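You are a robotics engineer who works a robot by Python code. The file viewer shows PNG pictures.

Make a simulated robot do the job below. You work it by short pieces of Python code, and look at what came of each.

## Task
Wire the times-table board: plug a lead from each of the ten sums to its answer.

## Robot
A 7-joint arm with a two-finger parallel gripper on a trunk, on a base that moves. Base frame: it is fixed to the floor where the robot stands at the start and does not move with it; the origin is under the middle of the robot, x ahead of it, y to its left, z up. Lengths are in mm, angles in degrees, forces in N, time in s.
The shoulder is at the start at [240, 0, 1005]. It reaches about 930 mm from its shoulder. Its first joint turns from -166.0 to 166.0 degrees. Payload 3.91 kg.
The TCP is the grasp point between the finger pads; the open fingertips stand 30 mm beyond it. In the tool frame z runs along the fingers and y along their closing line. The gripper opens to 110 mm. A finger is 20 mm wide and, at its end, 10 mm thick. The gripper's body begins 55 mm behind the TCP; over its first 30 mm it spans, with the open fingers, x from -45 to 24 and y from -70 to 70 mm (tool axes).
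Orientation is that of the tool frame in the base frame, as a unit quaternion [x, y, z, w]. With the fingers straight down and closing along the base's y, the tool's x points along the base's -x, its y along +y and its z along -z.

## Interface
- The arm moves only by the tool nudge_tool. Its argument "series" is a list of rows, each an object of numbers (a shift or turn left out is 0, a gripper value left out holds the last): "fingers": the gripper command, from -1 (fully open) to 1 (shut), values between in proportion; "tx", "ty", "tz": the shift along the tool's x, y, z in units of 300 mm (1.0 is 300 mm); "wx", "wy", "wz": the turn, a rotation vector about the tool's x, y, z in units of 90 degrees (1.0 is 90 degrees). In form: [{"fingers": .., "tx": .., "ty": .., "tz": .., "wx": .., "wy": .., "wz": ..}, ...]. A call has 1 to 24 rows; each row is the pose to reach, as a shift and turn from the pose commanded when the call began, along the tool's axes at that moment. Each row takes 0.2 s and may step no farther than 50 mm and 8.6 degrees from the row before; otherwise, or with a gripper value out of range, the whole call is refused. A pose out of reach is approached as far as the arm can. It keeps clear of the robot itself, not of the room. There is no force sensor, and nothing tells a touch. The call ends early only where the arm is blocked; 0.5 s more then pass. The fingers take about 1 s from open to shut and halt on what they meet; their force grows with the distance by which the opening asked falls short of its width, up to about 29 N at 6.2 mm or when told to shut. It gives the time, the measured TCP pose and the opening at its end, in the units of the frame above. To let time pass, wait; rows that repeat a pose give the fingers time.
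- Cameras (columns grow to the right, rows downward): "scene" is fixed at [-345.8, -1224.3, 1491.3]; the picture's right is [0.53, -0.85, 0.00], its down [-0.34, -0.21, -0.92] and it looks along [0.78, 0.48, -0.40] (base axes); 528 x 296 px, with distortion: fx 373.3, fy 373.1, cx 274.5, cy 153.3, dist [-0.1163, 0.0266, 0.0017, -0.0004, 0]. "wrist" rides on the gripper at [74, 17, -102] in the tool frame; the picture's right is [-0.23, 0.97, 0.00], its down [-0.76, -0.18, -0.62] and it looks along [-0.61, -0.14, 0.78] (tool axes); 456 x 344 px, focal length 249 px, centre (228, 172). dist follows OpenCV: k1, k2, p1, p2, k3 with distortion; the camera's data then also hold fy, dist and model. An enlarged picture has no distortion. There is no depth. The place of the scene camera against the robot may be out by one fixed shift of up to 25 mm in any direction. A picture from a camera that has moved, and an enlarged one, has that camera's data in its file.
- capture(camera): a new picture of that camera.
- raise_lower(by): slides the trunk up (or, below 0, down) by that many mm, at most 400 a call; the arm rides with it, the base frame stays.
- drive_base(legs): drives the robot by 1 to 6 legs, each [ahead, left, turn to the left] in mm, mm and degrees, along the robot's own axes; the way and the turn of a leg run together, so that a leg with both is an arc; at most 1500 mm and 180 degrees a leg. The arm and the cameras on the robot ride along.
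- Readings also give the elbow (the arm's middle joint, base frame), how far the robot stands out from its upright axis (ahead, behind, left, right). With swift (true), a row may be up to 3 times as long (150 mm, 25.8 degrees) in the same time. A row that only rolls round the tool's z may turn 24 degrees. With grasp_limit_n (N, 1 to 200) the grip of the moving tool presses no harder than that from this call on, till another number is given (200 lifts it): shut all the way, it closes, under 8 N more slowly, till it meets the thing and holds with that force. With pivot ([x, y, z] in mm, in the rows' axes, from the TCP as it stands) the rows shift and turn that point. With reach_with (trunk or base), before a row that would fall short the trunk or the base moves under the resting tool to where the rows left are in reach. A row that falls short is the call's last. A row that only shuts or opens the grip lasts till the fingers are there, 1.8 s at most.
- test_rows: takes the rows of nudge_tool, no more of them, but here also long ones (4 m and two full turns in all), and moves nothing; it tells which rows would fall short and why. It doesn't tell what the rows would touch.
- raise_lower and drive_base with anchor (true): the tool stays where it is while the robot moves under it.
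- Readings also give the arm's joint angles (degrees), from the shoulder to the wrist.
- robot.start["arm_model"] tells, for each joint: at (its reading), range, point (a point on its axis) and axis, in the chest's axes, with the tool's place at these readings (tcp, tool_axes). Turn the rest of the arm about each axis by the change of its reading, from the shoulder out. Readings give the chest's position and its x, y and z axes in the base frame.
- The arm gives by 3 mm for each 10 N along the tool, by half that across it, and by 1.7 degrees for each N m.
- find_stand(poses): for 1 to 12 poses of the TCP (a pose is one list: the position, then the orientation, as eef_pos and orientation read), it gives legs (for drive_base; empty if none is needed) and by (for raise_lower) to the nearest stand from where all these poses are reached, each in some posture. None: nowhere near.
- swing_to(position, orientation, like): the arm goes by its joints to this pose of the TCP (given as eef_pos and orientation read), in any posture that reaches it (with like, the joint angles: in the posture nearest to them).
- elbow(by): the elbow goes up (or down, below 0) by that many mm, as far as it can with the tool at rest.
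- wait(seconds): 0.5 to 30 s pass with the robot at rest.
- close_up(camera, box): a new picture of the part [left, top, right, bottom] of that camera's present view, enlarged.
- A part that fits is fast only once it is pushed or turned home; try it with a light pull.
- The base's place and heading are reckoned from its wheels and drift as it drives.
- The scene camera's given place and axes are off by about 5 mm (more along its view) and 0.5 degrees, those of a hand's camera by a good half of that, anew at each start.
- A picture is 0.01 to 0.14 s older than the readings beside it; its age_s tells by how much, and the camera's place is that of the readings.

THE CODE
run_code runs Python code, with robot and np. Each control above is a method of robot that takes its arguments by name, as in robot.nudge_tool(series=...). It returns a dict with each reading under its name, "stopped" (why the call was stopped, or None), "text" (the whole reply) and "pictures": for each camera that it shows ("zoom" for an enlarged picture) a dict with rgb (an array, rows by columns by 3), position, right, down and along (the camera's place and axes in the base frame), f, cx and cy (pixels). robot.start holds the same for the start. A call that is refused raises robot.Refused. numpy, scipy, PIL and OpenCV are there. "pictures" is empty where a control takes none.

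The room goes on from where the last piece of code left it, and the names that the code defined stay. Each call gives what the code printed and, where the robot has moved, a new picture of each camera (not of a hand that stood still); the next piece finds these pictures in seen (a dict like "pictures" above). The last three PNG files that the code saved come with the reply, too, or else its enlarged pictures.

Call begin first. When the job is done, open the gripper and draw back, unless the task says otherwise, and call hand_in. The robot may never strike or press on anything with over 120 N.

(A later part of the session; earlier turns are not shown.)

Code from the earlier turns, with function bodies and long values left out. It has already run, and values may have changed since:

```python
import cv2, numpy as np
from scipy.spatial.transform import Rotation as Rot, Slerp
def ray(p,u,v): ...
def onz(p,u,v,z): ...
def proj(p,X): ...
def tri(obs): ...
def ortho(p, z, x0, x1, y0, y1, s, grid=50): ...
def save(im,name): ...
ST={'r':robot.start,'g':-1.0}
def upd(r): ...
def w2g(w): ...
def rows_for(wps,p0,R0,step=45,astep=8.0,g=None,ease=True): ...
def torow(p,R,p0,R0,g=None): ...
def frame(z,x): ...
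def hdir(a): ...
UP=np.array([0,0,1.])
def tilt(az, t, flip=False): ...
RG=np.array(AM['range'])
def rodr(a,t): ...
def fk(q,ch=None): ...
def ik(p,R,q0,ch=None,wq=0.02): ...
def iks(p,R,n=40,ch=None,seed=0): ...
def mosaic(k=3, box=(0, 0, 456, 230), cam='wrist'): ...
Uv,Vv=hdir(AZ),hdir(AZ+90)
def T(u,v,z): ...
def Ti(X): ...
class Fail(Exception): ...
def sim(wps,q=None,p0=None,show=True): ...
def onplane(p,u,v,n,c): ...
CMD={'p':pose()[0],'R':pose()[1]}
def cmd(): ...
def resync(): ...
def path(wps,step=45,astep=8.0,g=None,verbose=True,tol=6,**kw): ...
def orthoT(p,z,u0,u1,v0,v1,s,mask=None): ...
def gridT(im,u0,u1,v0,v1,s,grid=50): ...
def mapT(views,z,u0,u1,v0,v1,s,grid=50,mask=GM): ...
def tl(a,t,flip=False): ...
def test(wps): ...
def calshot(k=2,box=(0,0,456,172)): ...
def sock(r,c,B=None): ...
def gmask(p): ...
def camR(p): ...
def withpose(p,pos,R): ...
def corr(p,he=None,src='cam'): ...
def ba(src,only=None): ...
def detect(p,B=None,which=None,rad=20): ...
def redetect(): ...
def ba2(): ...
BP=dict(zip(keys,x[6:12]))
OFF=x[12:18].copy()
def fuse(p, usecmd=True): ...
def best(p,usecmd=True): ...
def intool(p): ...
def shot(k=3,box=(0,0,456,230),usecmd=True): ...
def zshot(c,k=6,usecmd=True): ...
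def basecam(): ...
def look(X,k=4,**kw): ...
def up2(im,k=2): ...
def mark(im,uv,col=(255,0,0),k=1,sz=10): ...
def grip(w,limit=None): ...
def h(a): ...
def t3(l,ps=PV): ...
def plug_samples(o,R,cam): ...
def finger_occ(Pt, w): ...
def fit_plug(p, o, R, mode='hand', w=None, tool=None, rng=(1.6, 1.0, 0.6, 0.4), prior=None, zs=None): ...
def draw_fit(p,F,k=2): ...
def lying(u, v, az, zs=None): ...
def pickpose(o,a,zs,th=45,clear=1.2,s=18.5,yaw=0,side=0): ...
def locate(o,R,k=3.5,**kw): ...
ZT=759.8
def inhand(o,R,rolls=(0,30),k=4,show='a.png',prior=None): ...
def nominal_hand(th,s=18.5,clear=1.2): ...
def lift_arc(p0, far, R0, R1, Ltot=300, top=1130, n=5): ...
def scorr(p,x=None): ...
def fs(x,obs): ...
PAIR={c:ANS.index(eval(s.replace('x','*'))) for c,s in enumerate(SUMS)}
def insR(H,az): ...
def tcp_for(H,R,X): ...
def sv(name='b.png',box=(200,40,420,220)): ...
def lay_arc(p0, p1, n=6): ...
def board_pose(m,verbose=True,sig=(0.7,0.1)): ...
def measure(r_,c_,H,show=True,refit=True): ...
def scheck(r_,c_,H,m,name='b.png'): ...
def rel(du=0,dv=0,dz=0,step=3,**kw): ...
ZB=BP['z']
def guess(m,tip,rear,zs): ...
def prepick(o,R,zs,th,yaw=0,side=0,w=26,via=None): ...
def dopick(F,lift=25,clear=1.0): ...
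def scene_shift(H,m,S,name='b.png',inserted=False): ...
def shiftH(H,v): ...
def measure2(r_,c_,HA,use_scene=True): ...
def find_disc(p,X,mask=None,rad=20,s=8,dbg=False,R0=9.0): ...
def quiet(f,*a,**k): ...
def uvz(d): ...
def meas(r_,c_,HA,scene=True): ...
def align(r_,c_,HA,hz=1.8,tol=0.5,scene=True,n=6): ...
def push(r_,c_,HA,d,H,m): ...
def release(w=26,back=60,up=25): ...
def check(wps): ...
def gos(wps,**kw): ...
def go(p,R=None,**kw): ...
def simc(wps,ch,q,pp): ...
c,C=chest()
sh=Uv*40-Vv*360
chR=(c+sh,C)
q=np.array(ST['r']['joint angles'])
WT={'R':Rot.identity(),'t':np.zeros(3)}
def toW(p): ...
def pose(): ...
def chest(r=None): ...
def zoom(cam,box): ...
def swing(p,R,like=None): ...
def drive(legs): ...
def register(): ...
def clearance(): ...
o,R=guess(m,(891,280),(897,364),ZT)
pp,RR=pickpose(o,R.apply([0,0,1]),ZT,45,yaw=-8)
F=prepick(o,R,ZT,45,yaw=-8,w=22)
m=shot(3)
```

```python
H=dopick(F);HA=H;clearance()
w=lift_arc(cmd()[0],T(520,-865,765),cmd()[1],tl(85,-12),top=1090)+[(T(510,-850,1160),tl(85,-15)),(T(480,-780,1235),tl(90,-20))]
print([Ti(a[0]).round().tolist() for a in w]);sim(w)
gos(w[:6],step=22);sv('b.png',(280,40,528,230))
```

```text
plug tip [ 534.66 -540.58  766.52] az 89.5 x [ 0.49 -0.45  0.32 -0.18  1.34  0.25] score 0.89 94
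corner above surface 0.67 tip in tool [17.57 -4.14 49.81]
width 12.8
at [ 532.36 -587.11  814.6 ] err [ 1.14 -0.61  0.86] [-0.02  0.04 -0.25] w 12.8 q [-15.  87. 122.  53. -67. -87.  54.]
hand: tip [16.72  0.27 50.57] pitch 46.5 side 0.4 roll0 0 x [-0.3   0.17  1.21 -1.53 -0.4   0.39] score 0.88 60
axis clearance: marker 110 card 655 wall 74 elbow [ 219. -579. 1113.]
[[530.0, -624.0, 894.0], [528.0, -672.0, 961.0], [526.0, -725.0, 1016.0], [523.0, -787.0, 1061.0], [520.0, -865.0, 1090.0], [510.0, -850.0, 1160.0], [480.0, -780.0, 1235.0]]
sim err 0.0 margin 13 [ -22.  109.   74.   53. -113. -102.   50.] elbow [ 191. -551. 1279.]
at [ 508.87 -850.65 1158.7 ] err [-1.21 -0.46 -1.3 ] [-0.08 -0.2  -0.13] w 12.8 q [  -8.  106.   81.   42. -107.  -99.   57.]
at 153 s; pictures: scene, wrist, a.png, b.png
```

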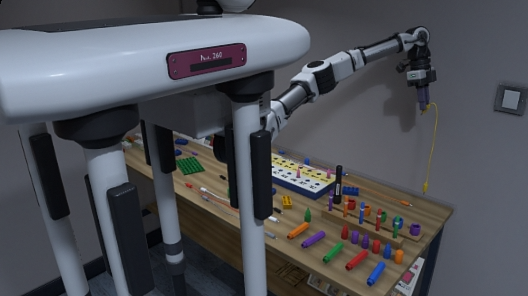

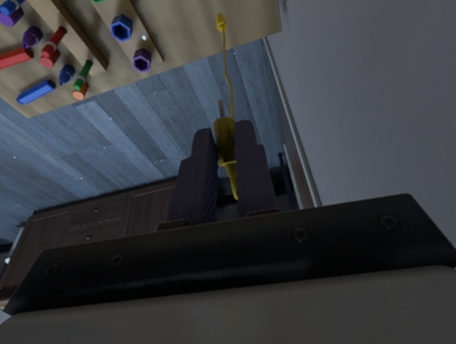

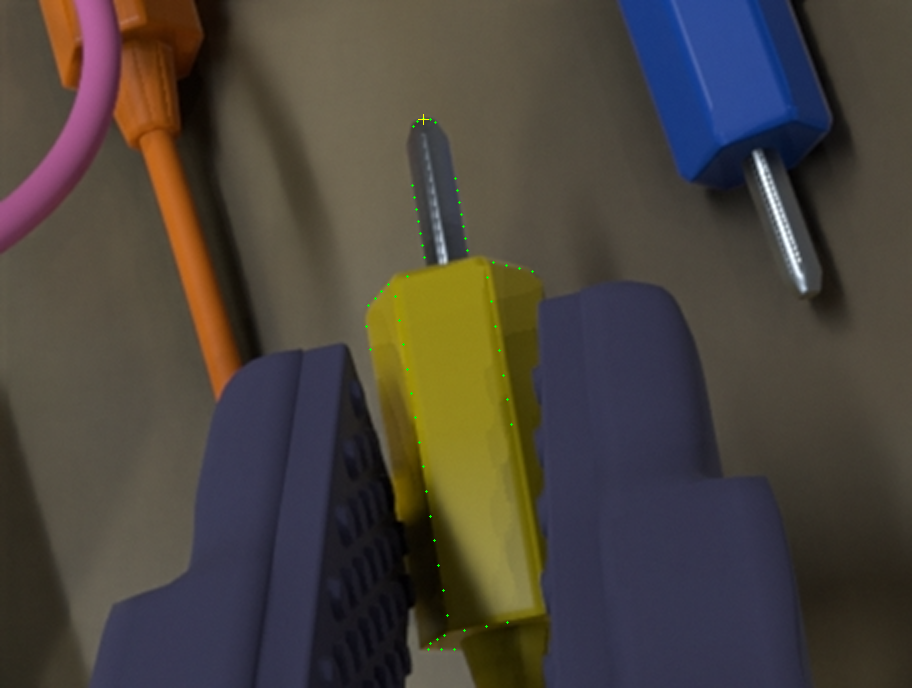

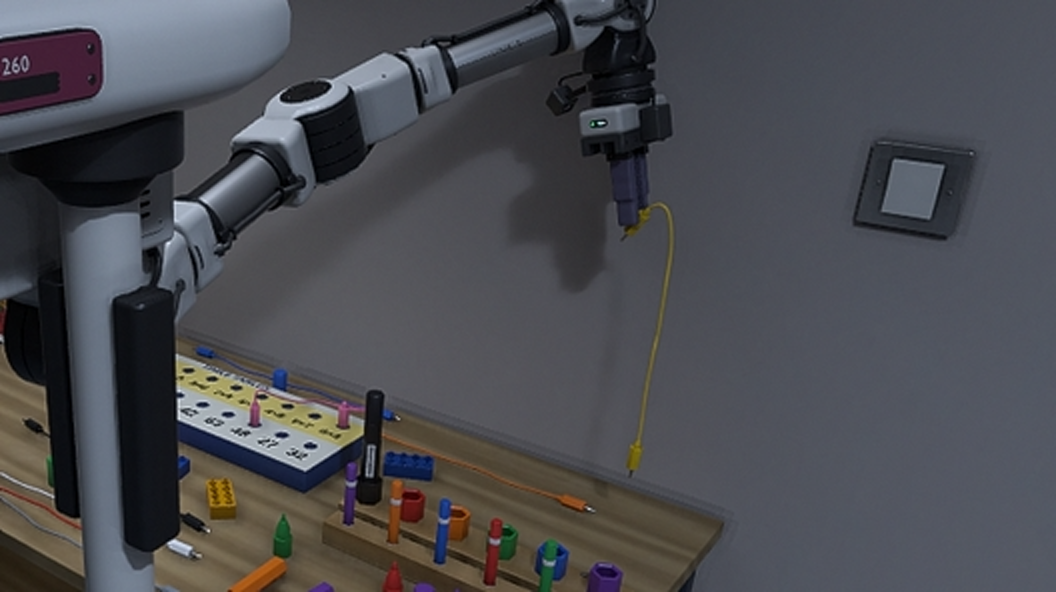

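```python
def lay(H,RI,S,lu,lv,zs,drop=317,ztop=None):
    p0=T(lu,lv,zs+drop);pend=tcp_for(H,RI,S+UP*22)
    w=[(p0,RI)]+[(p,RI) for p in lay_arc(p0,pend)]
    if not check(w): raise Fail('lay')
    upd(robot.wait(seconds=1.5))
    gos(w[:1],step=12,verbose=False);gos(w[1:],step=20)
RI=insR(H,0)
w=[(T(490,-800,1235),tl(90,-20)),(T(460,-500,1240),tl(110,-25)),(T(370,-250,1220),RI),(T(347,-130,1185),RI),(T(345,-110,1165),RI)]
sim(w);gos(w[:4],step=25,astep=6);gos(w[4:],step=10);clearance();upd(robot.wait(seconds=1.5));sv('b.png',(200,30,420,200))
```

```text
sim err 0.0 margin 12 [ -87.   92.   65.   62. -100.  -71.   26.] elbow [ -86. -292. 1173.]
at [ 347.   -131.35 1184.1 ] err [-0.21 -1.33 -0.9 ] [-0.01 -0.05  0.01] w 12.8 q [ -88.   94.   66.   67. -101.  -70.   22.]
at [ 345.87 -110.67 1164.9 ] err [ 0.76 -0.8  -0.1 ] [-0.01 -0.05  0.01] w 12.8 q [ -87.   92.   66.   63. -101.  -70.   26.]
axis clearance: marker 522 card 331 wall 294 elbow [ -88. -291. 1176.]
at 165 s; pictures: scene, wrist, b.png
```

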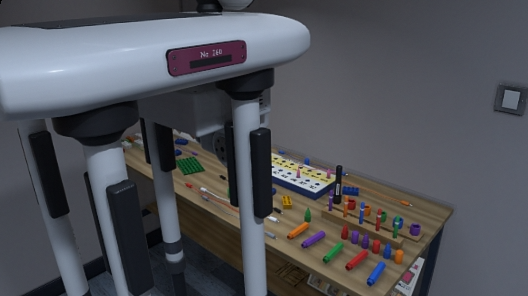

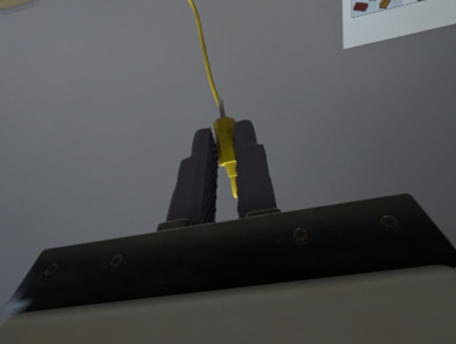

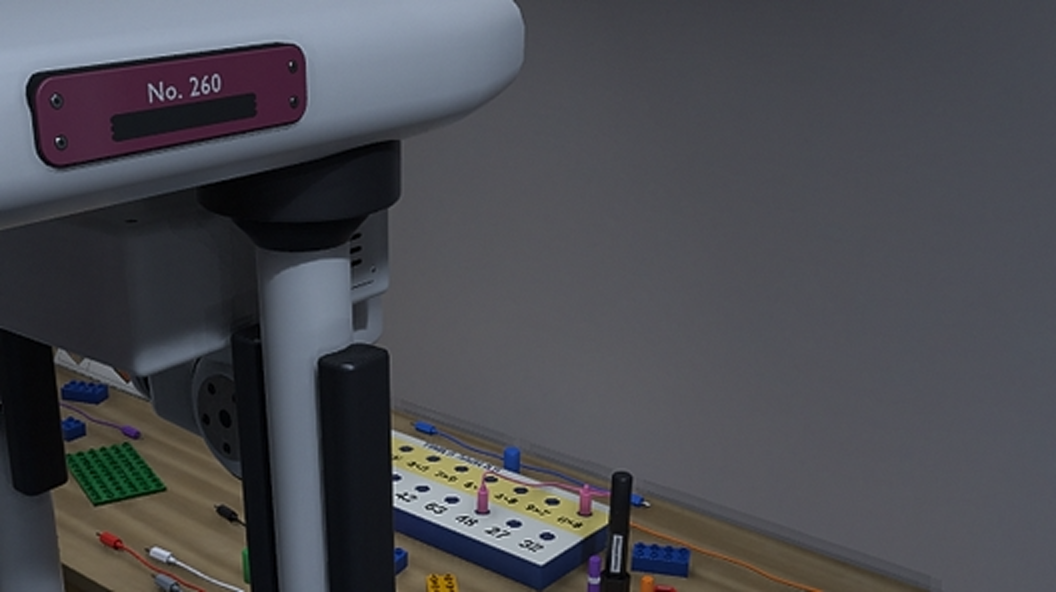

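```python
S=sock(1,PAIR[8]);lay(H,RI,S,345,-110,ZB);clearance()
HA=inhand(*nominal_hand(45))
d,H,m=align(1,PAIR[8],HA);sv('c.png',(255,135,375,205))
```

```text
at [ 342.69 -399.06  864.3 ] err [-0.44 -1.03 -0.01] [ 0.12 -0.11 -0.31] w 12.8 q [-99.  69.  99. 117. -50. -48. -25.]
axis clearance: marker 261 card 446 wall 297 elbow [-157. -314. 1008.]
hand: tip [17.51  0.53 49.38] pitch 46.4 side 0.8 roll0 0 x [ 0.5   0.33  0.01 -1.47 -0.78  2.63] score 0.84 58
  [-0.95 -2.13 21.58] | board fit n 1 | hand [17.28  0.48 50.01] 0.82 lean [-0.1  0.6] target seen True | pin 0.65 45.0 body 0.85 31.0 -> along sight 0.97 | lag -0.4
  [0.2  0.37 4.64] | board fit n 7 | hand [17.15  0.37 49.95] 0.93 lean [-0.3 -0.2] target seen True | pin 0.4 60.0 body -0.05 31.0 -> along sight 0.6 | lag -0.9
  [-0.03  0.19  1.74] | board fit n 7 | hand [17.08  0.32 49.92] 0.86 lean [ 0.9 -0.6] target seen True | pin 0.25 53.0 body 0.9 31.0 -> along sight 0.3 | lag -1.0
at 177 s; pictures: scene, wrist, a.png, b.png, c.png
```

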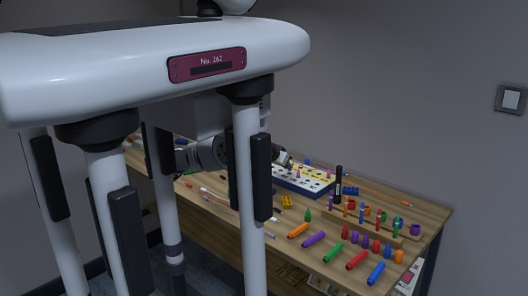

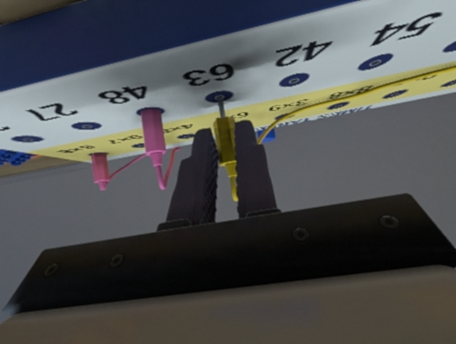

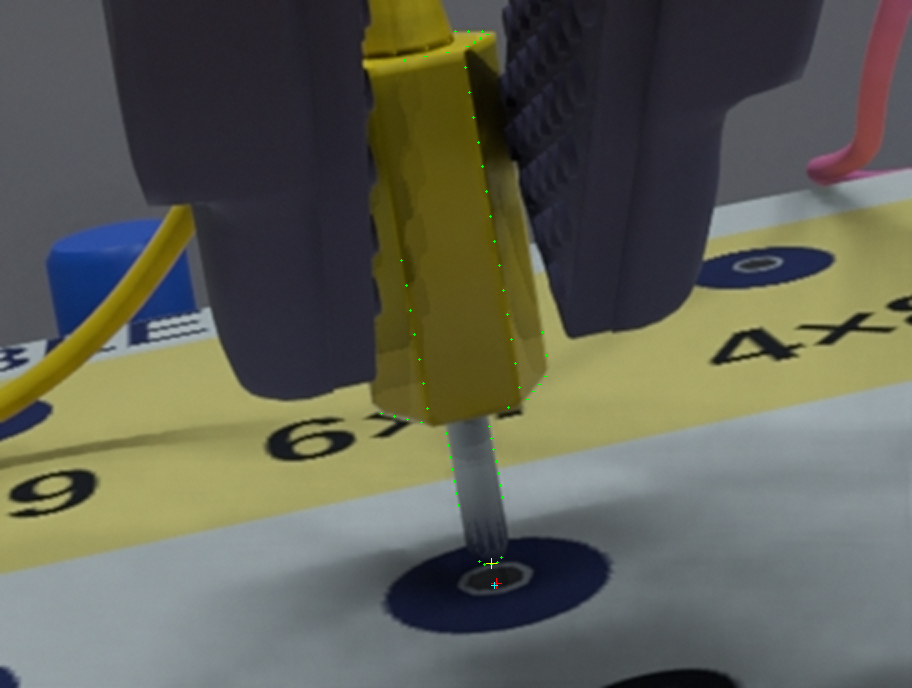

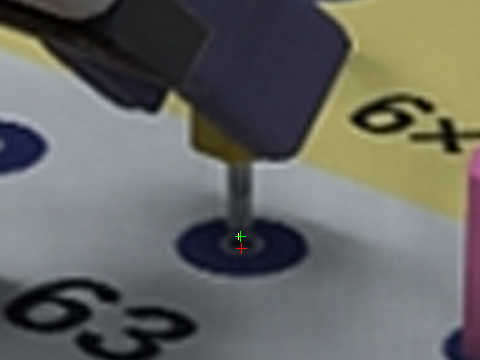

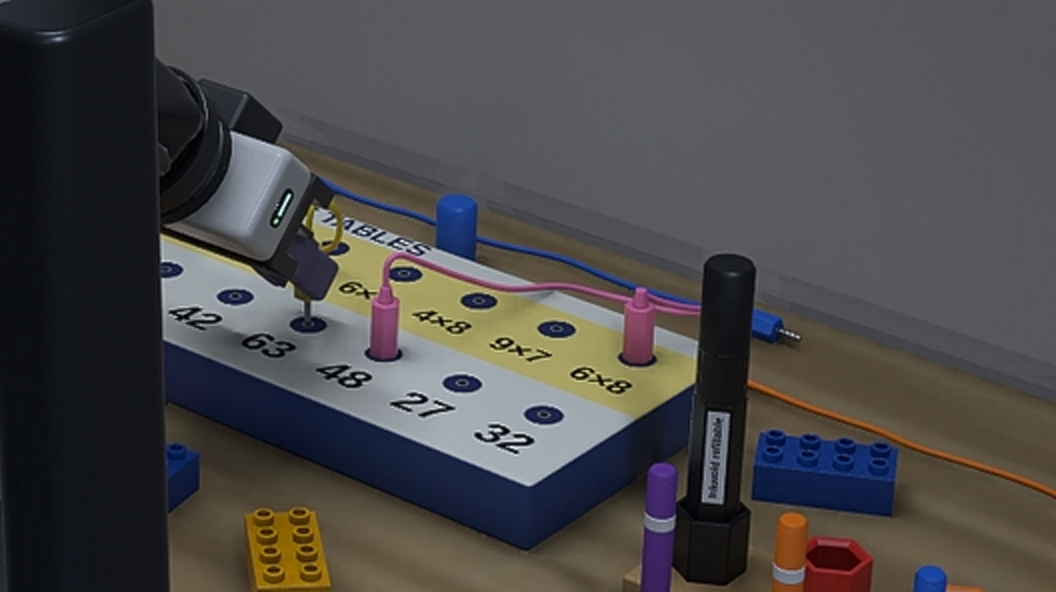

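```python
push(1,PAIR[8],HA,d,H,m);release(back=60,up=40)
w=[(T(330,-330,1000),tl(135,0)),(T(395,-200,900),tl(90,48))];sim(w);gos(w);clearance()
m=shot(3);m,_=board_pose(m);save(m['rgb'],'c.png')
```

```text
[ 0.52  0.03 -3.7 ] | board fit n 5 | hand [16.74  0.3  50.15] 0.84 lean [ 2.1 -0.5] target seen True |  | lag 1.1
  [-1.34  0.49 -8.21] | board fit n 4 | hand [17.99  0.73 48.74] 0.6 lean [-0.7  0.3] target seen True |  | lag 3.4
  [ -0.55   0.25 -13.57] | board fit n 3 | hand [17.45  0.6  49.36] 0.58 lean [1.3 0.1] target seen False |  | lag 3.3
  [ -0.44   0.22 -13.56] | board fit n 3 | hand [17.39  0.57 49.42] 0.59 lean [1.4 0. ] target seen False |  | lag 4.8
  [ -0.48   0.06 -13.54] | board fit n 3 | hand [17.29  0.44 49.52] 0.5 lean [ 1.  -0.4] target seen False |  | lag -2.4
home depth -13.56 after pull -13.54
width 26.0
sim err 0.0 margin 23 [-61.  99. 119.  75. -59. -78.  67.] elbow [  62. -347. 1178.]
at [ 393.99 -201.1   899.7 ] err [-1.17 -0.93 -0.3 ] [ 0.09  0.2  -0.31] w 26.0 q [-61. 100. 120.  75. -60. -77.  66.]
axis clearance: marker 329 card 280 wall 206 elbow [  64. -349. 1184.]
board fit n 6 dx [ 0.32 -0.53 -0.6  -0.03 -0.02  0.02] rms px 0.05
at 189 s; pictures: scene, wrist, a.png, c.png
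```

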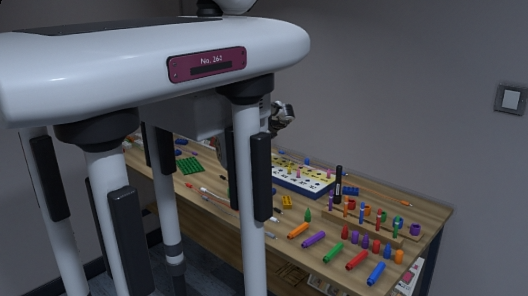

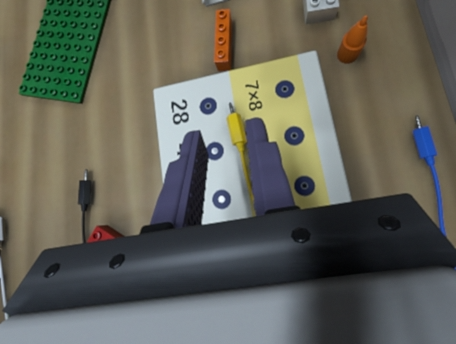

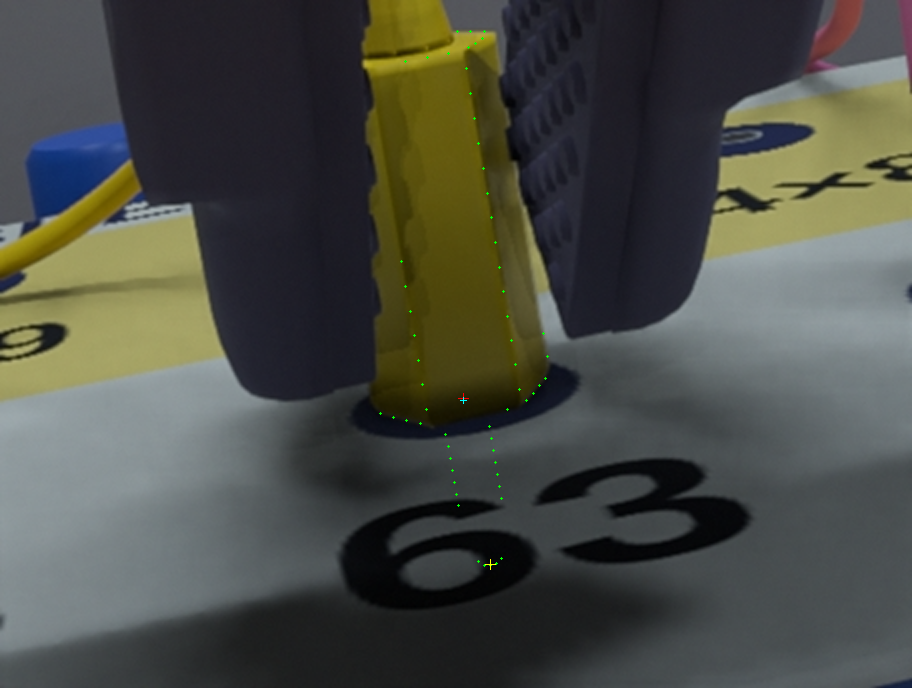

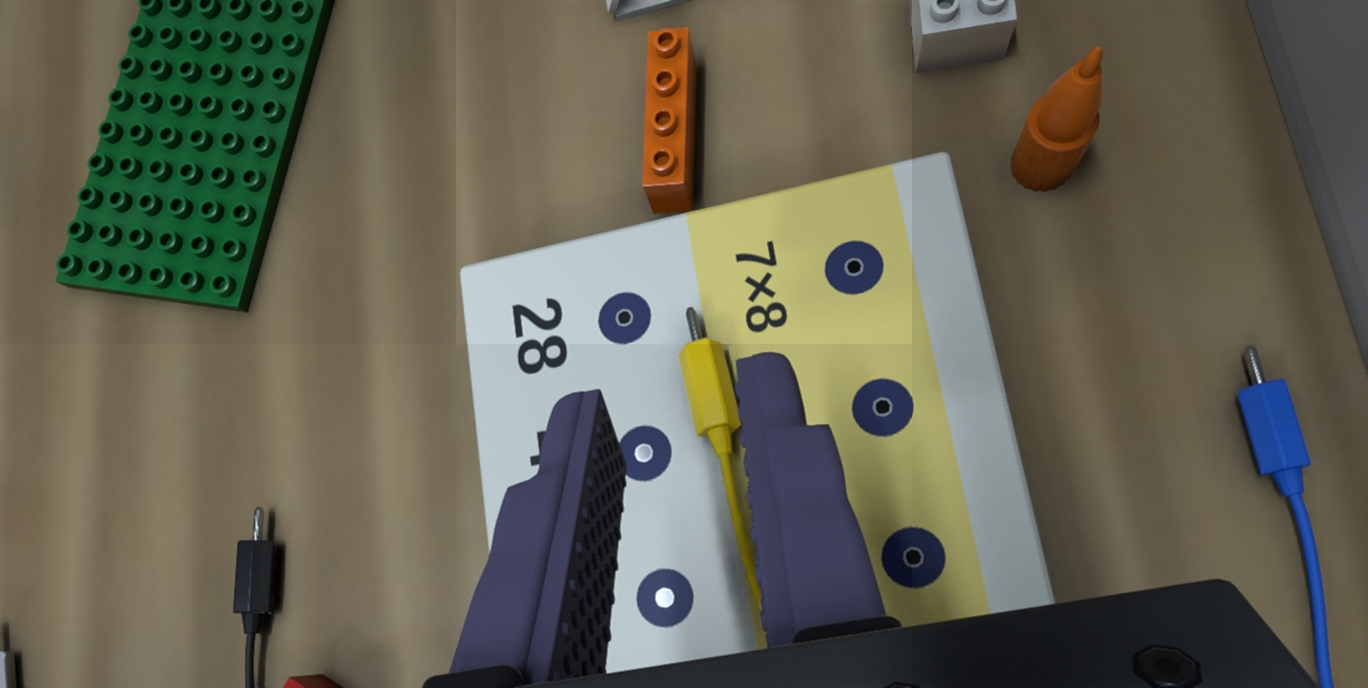

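```python
o,R=guess(m,(691,308),(722,454),ZB)
F=prepick(o,R,ZB,55)
assert F['score']>0.6
H=dopick(F);HA=H
RI=insR(H,-90);S=sock(0,8)
w=[(T(392,-245,930),tl(92,40)),(T(405,-345,965),tl(90,0)),(T(440,-460,955),RI)]
sim(w);gos(w,step=25,astep=6);sv('b.png',(255,115,385,205))
```

```text
guess [ 393.95 -120.94  801.62] 92.1 len 49.2
plug tip [ 393.61 -119.51  801.72] az 93.3 x [0.18 1.43 0.09 0.08 0.06 1.2 ] score 0.8 101
plug tip [ 394.9  -120.31  802.02] az 93.2 x [ 1.14 -0.99  0.35 -0.22 -0.2  -0.05] score 0.89 101
corner above surface 0.92 tip in tool [12.9   0.81 53.43]
width 12.9
at [ 396.36 -173.    847.3 ] err [-0.33 -2.76  0.5 ] [ 0.04 -0.17  0.16] w 12.9 q [-56.  92. 124.  64. -52. -78.  62.]
hand: tip [12.16  0.11 55.24] pitch 36.1 side 0.2 roll0 0 x [-1.01  0.05  1.43 -1.09 -0.25 -1.33] score 0.86 58
sim err 0.0 margin 23 [ -58.   83.   83.   62. -117.  -92.   86.] elbow [  80. -359. 1105.]
at [ 440.89 -463.61  956.8 ] err [ 0.32 -3.7   1.8 ] [-0.26  0.2   0.26] w 13.0 q [ -58.   84.   83.   62. -117.  -91.   86.]
at 198 s; pictures: scene, wrist, a.png, b.png
```

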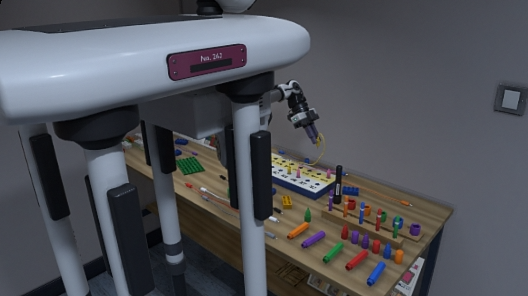

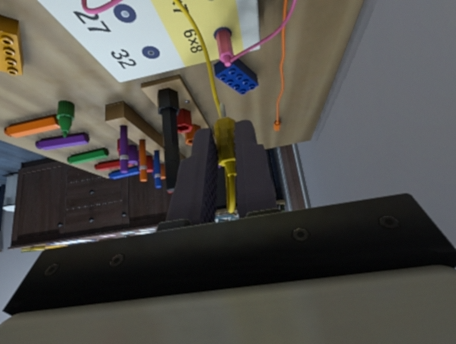

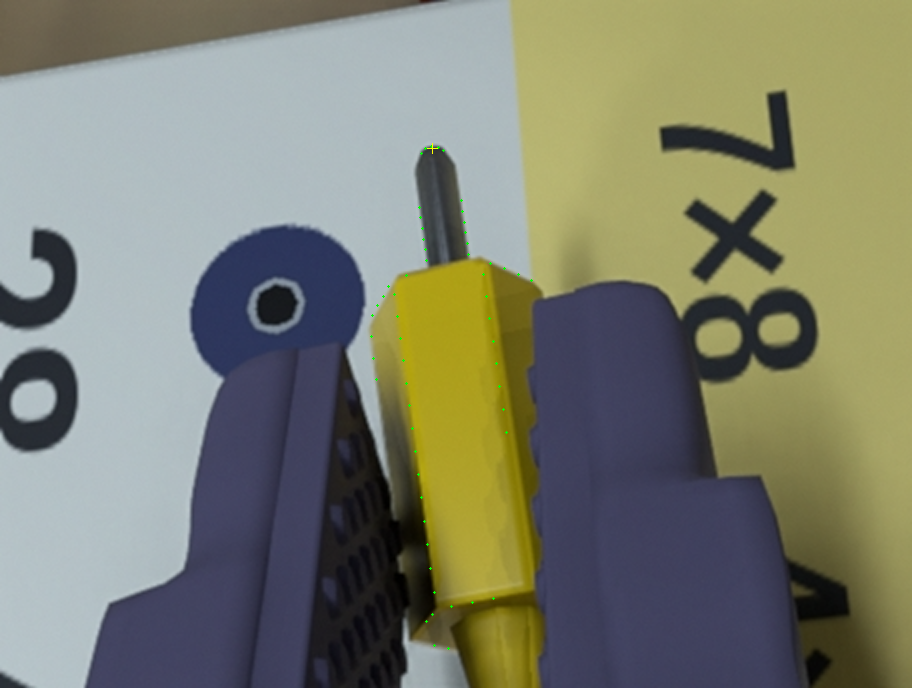

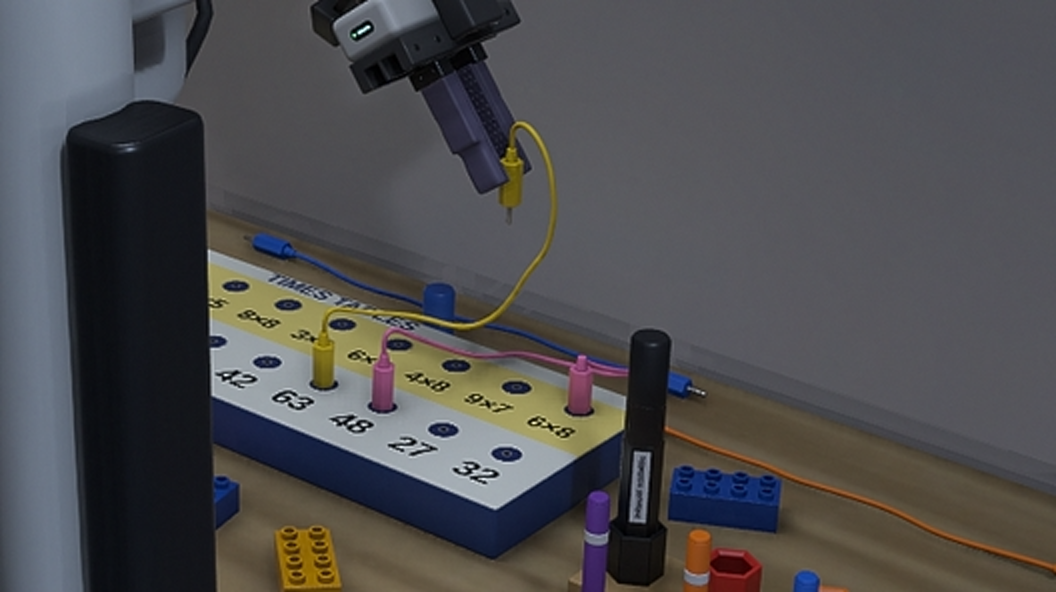

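```python
gos([(tcp_for(H,RI,S+UP*60+Uv*12),RI)],step=15);sv('b.png',(265,135,365,200))
gos([(tcp_for(H,RI,S+UP*20),RI)],step=12);sv('c.png',(265,135,365,200))
```

```text
at [ 456.23 -470.41  908.  ] err [ 0.77 -0.5   0.82] [-0.02  0.03  0.06] w 13.0 q [ -54.   80.   84.   57. -114.  -89.   89.]
at [ 444.43 -470.64  867.2 ] err [ 0.92 -0.77  0.02] [-0.02  0.03  0.06] w 13.0 q [ -56.   77.   86.   59. -113.  -86.   90.]
at 201 s; pictures: scene, wrist, b.png, c.png
```

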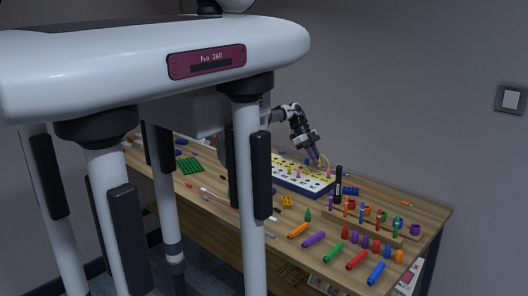

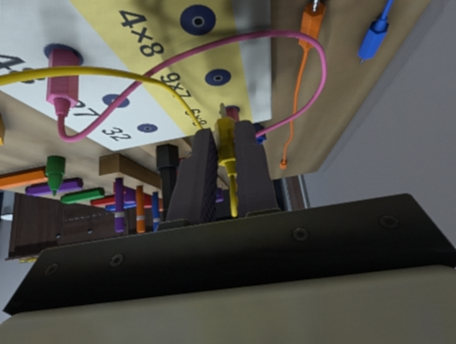

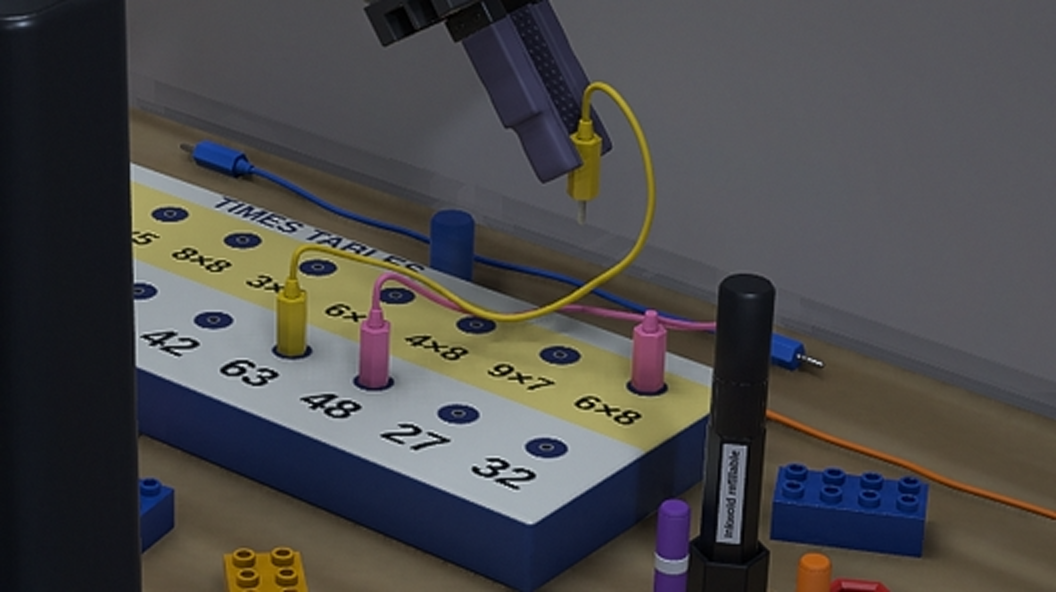

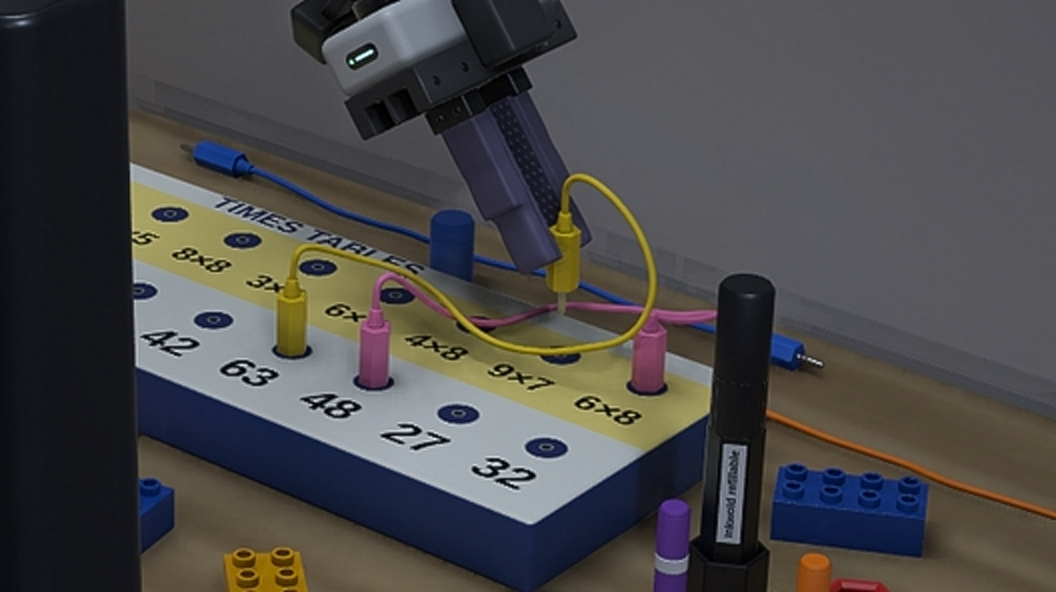

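```python
HA=inhand(*nominal_hand(55))
d,H,m=align(0,8,HA)
push(0,8,HA,d,H,m);release()
sv('b.png',(265,135,365,200))
go(T(420,-520,980),tl(90,30));m=shot(3);m,_=board_pose(m);save(m['rgb'],'c.png')
```

```text
hand: tip [12.99  0.37 53.65] pitch 35.6 side 0.1 roll0 0 x [-0.08  0.34 -0.24 -0.62 -0.13 -0.48] score 0.89 61
  [ 0.31  0.69 20.06] | board fit n 4 | hand [12.85  0.35 53.96] 0.89 lean [-0.2 -0.5] target seen True | pin 0.3 27.0 body 0.25 39.0 -> along sight 0.47 | lag -0.6
  [-0.2  -0.21  5.53] | board fit n 3 | hand [12.98  0.3  53.68] 0.85 lean [-0.5  0.8] target seen True | pin 0.1 15.0 body -0.1 53.0 -> along sight -0.0 | lag -0.2
  [ 0.48 -1.14  1.59] | board fit n 3 | hand [12.91  0.35 53.66] 0.86 lean [-0.3 -0. ] target seen True | pin -0.35 15.0 body -0.2 44.0 -> along sight -0.31 | lag -0.4
  [-0.12 -0.19  1.56] | board fit n 3 | hand [12.96  0.32 53.69] 0.87 lean [-0.3  0.5] target seen True | pin 0.05 15.0 body -0.2 44.0 -> along sight -0.16 | lag -0.6
  [-0.06 -0.69 -4.2 ] | board fit n 3 | hand [12.15  0.21 54.1 ] 0.74 lean [-0.6 -2.2] target seen True |  | lag 1.0
  [-0.07 -1.22 -8.24] | board fit n 3 | hand [11.75  0.34 54.16] 0.65 lean [-0.1 -4.3] target seen True |  | lag 3.7
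  [  0.17   0.45 -13.8 ] | board fit n 2 | hand [13.28  0.5  53.46] 0.57 lean [0.2 0.7] target seen False |  | lag 3.7
  [  0.26   0.35 -13.87] | board fit n 2 | hand [13.2   0.56 53.58] 0.58 lean [0.5 0.5] target seen False |  | lag 5.2
  [  0.12   1.08 -13.65] | board fit n 2 | hand [13.82  0.47 53.11] 0.51 lean [0.1 2.7] target seen False |  | lag -1.6
home depth -13.87 after pull -13.65
width 25.9
at [ 419.47 -521.84  980.  ] err [-0.81 -1.73  0.  ] [0.19 0.07 0.13] w 25.9 q [-45. 106. 105.  91. -84. -96.  48.]
board fit n 7 dx [ 0.1  -0.23  0.06  0.01 -0.01  0.01] rms px 0.11
at 213 s; pictures: scene, wrist, a.png, b.png, c.png
```

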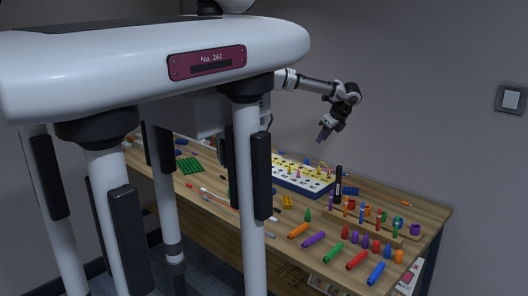

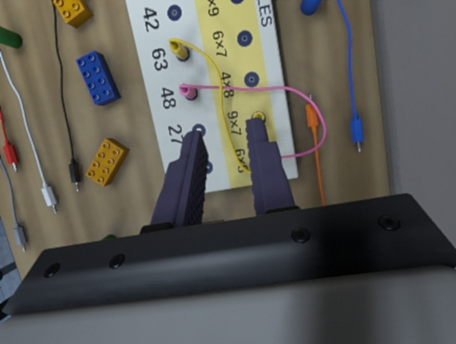

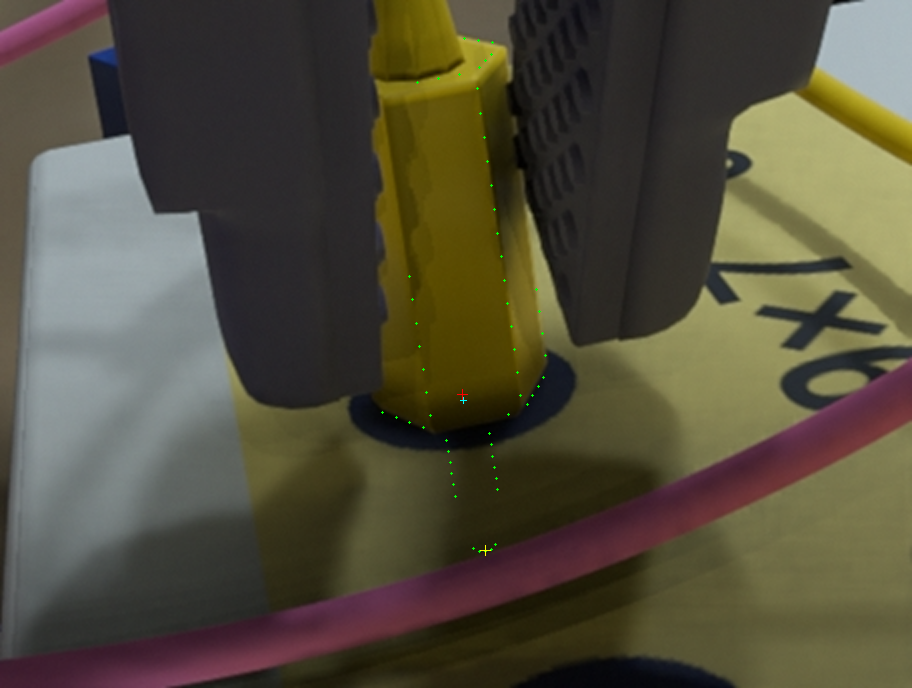

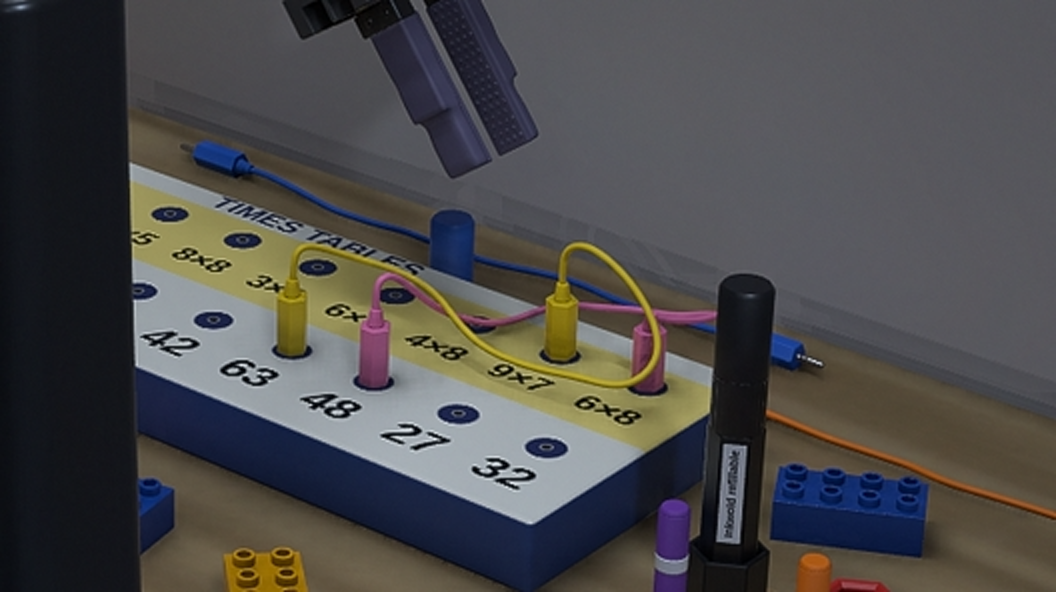

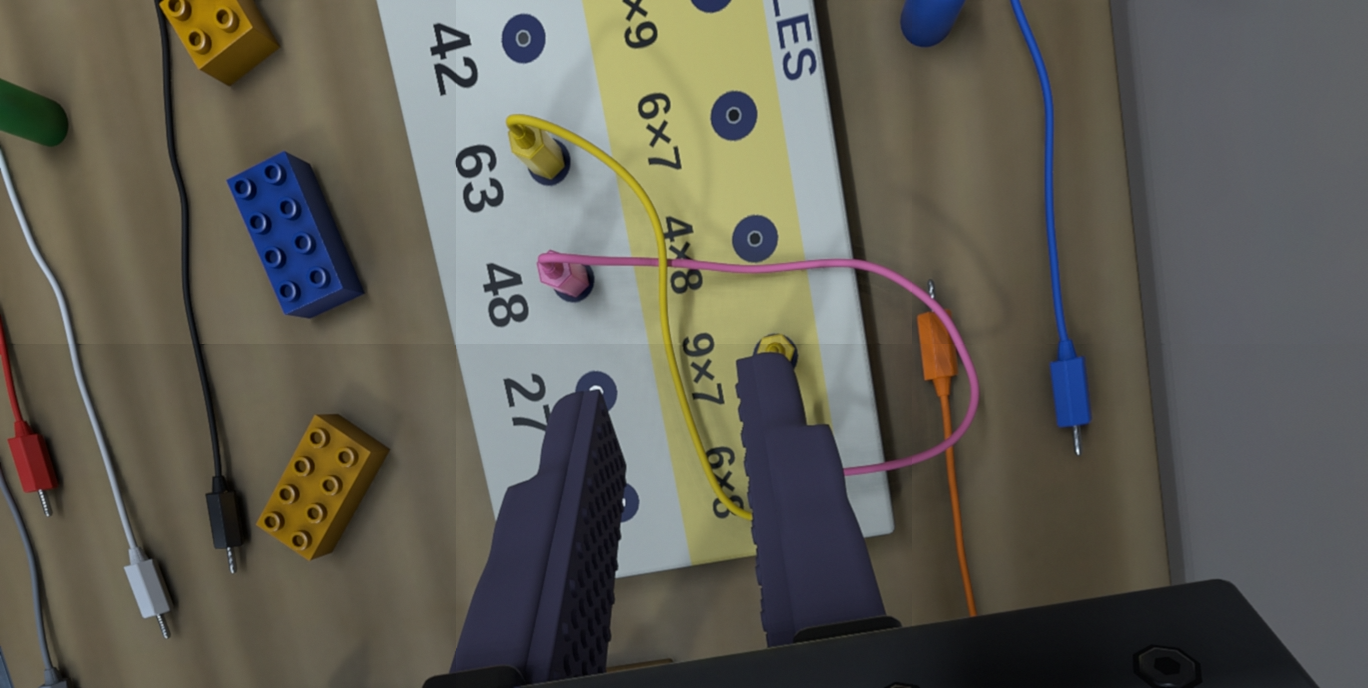

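```python
o,R=lying(502,-873,-90)
pp,RR=pickpose(o,R.apply([0,0,1]),ZT,45,yaw=0)
w=[(T(400,-720,1060),tl(180,0)),(T(460,-800,990),tl(-110,20)),(pp+UP*120,RR)]
sim(w);gos(w);clearance()
r=upd(robot.elbow(by=80));print(r['joint angles'],pose()[0]-cmd()[0]);clearance()
m=shot(3);save(m['rgb'],'c.png')
```

```text
sim err 0.0 margin 15 [ -29.   83.   94.   66. -126.  -61. -113.] elbow [ 193. -499. 1096.]
at [ 501.35 -826.62  911.2 ] err [-0.73 -0.45  1.92] [ 0.04 -0.22  0.15] w 25.9 q [ -30.   81.   92.   66. -123.  -61. -114.]
axis clearance: marker 157 card 623 wall 99 elbow [ 190. -498. 1091.]
[-25.9, 94.7, 115.3, 65.7, -153.6, -50.8, -99.6] [-0.73 -0.55  2.22]
axis clearance: marker 183 card 653 wall 99 elbow [ 202. -516. 1175.]
at 220 s; pictures: scene, wrist, c.png
```

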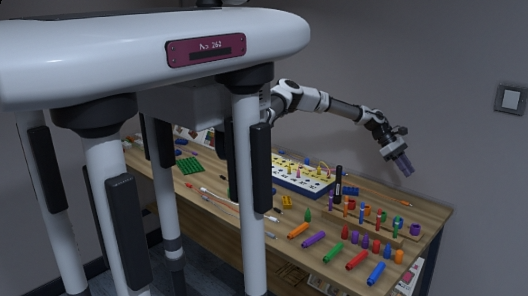

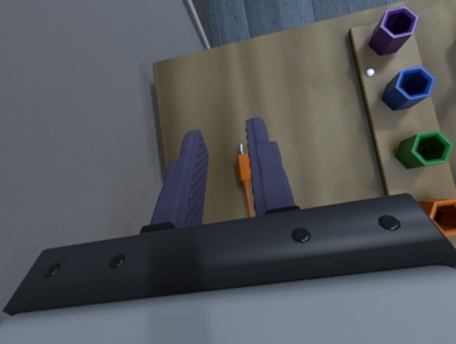

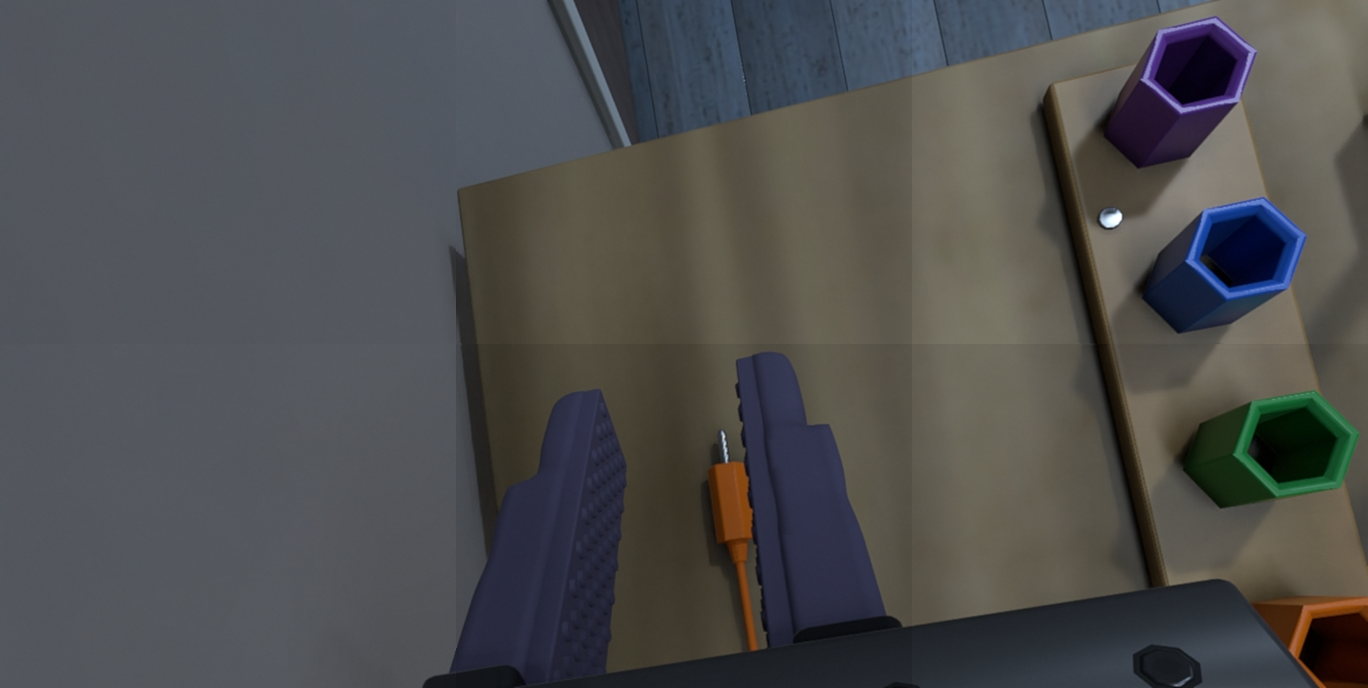

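```python
o,R=guess(m,(722,430),(741,562),ZT)
F=prepick(o,R,ZT,45);clearance();print(ST['r']['joint angles']);sv('b.png',(280,100,456,230))
```

```text
guess [ 502.32 -871.51  766.04] -91.6 len 49.6
plug tip [ 502.53 -871.3   765.98] az -91.7 x [ 0.26  0.17 -0.02  0.16  0.08 -0.08] score 0.95 104
axis clearance: marker 98 card 642 wall 94 elbow [ 199. -533. 1077.]
[-23.8, 78.5, 105.8, 54.8, -137.5, -55.2, -96.8]
at 222 s; pictures: scene, wrist, a.png, b.png
```

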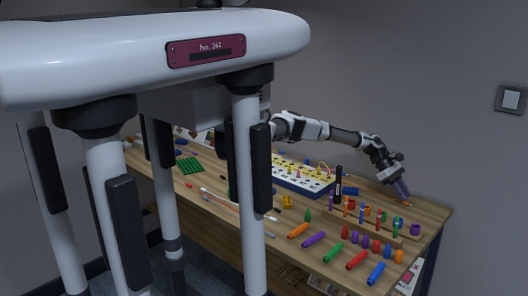

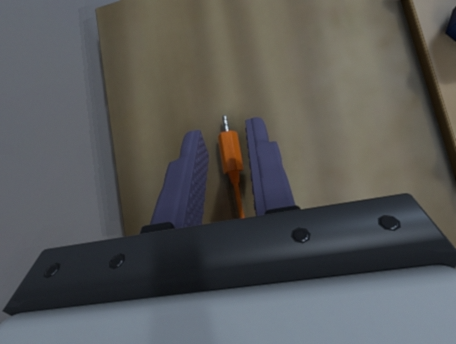

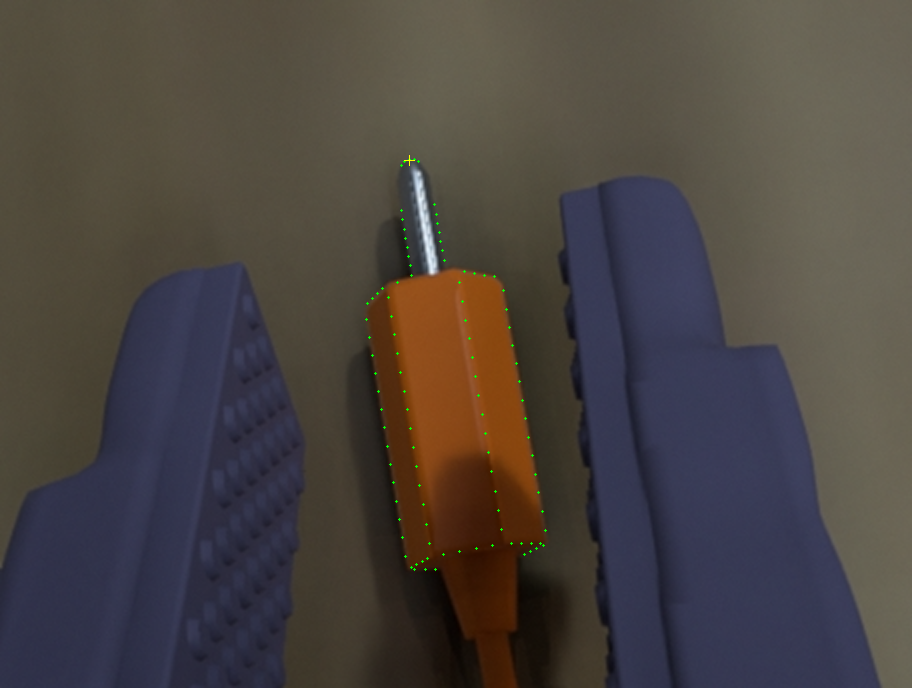

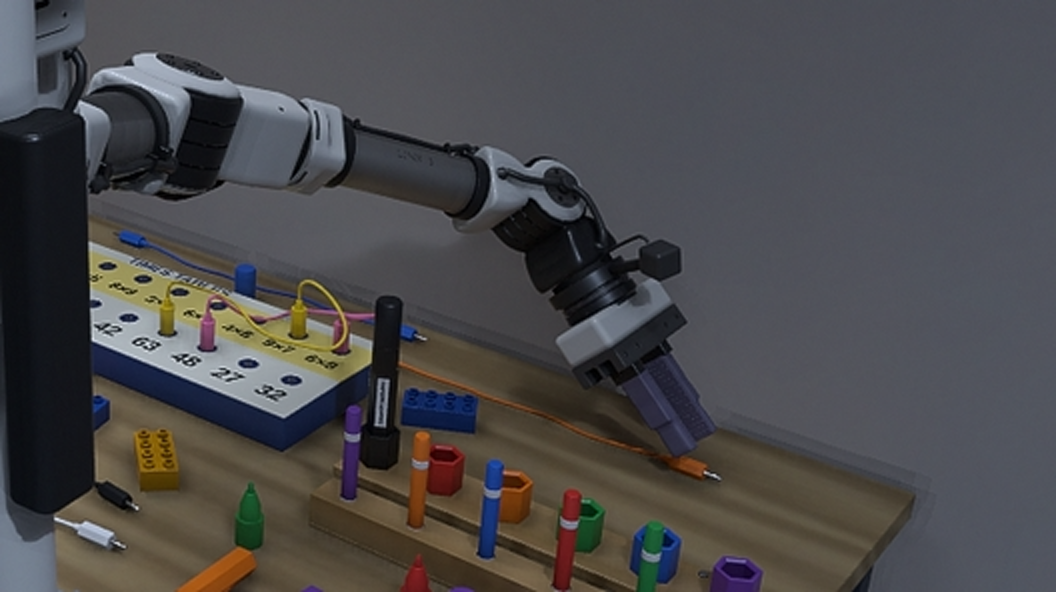

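```python
H=dopick(F);HA=H;clearance()
p=cmd()[0];R0_=cmd()[1]
gos([(p+UP*50-Vv*10,R0_),(p+UP*65-Vv*110,R0_)],step=15);clearance();sv('b.png',(280,100,456,230))
w=lift_arc(cmd()[0],T(500,-665,765),cmd()[1],tl(-100,5),top=1090)+[(T(495,-680,1165),tl(-105,0))]
print([Ti(a[0]).round().tolist() for a in w]);sim(w)
gos(w,step=22);clearance();sv('c.png',(250,30,498,220))
```

```text
plug tip [ 501.88 -871.95  766.75] az -91.6 x [-0.78 -0.54  0.84  0.34  0.29  0.1 ] score 0.96 103
corner above surface 1.23 tip in tool [15.84  1.35 48.84]
width 12.7
at [ 505.04 -824.32  813.7 ] err [ 0.21 -1.02 -0.36] [ 0.05 -0.23 -0.08] w 12.7 q [ -24.   78.  104.   54. -136.  -56.  -97.]
hand: tip [16.26  0.39 49.59] pitch 44.8 side -0.0 roll0 0 x [-0.46  0.39 -0.08  0.23  0.01 -1.71] score 0.97 60
axis clearance: marker 99 card 642 wall 92 elbow [ 199. -535. 1075.]
at [ 504.33 -935.17  880.5 ] err [-0.62 -1.75  1.44] [ 0.05 -0.23 -0.08] w 12.7 q [ -14.   83.  102.   55. -135.  -53. -109.]
axis clearance: marker 151 card 696 wall 91 elbow [ 220. -590. 1114.]
[[504.0, -898.0, 940.0], [503.0, -851.0, 991.0], [502.0, -800.0, 1033.0], [501.0, -741.0, 1068.0], [500.0, -665.0, 1090.0], [495.0, -680.0, 1165.0]]
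sim err 0.0 margin 3 [ -25.  121.  109.   59. -126.  -92. -103.] elbow [ 164. -539. 1340.]
at [ 494.7  -680.48 1165.9 ] err [-0.38 -0.43  0.9 ] [0.03 0.16 0.1 ] w 12.7 q [ -27.  115.   97.   58. -115.  -97. -106.]
axis clearance: marker 335 card 726 wall 103 elbow [ 174. -527. 1313.]
at 234 s; pictures: scene, wrist, a.png, b.png, c.png
```

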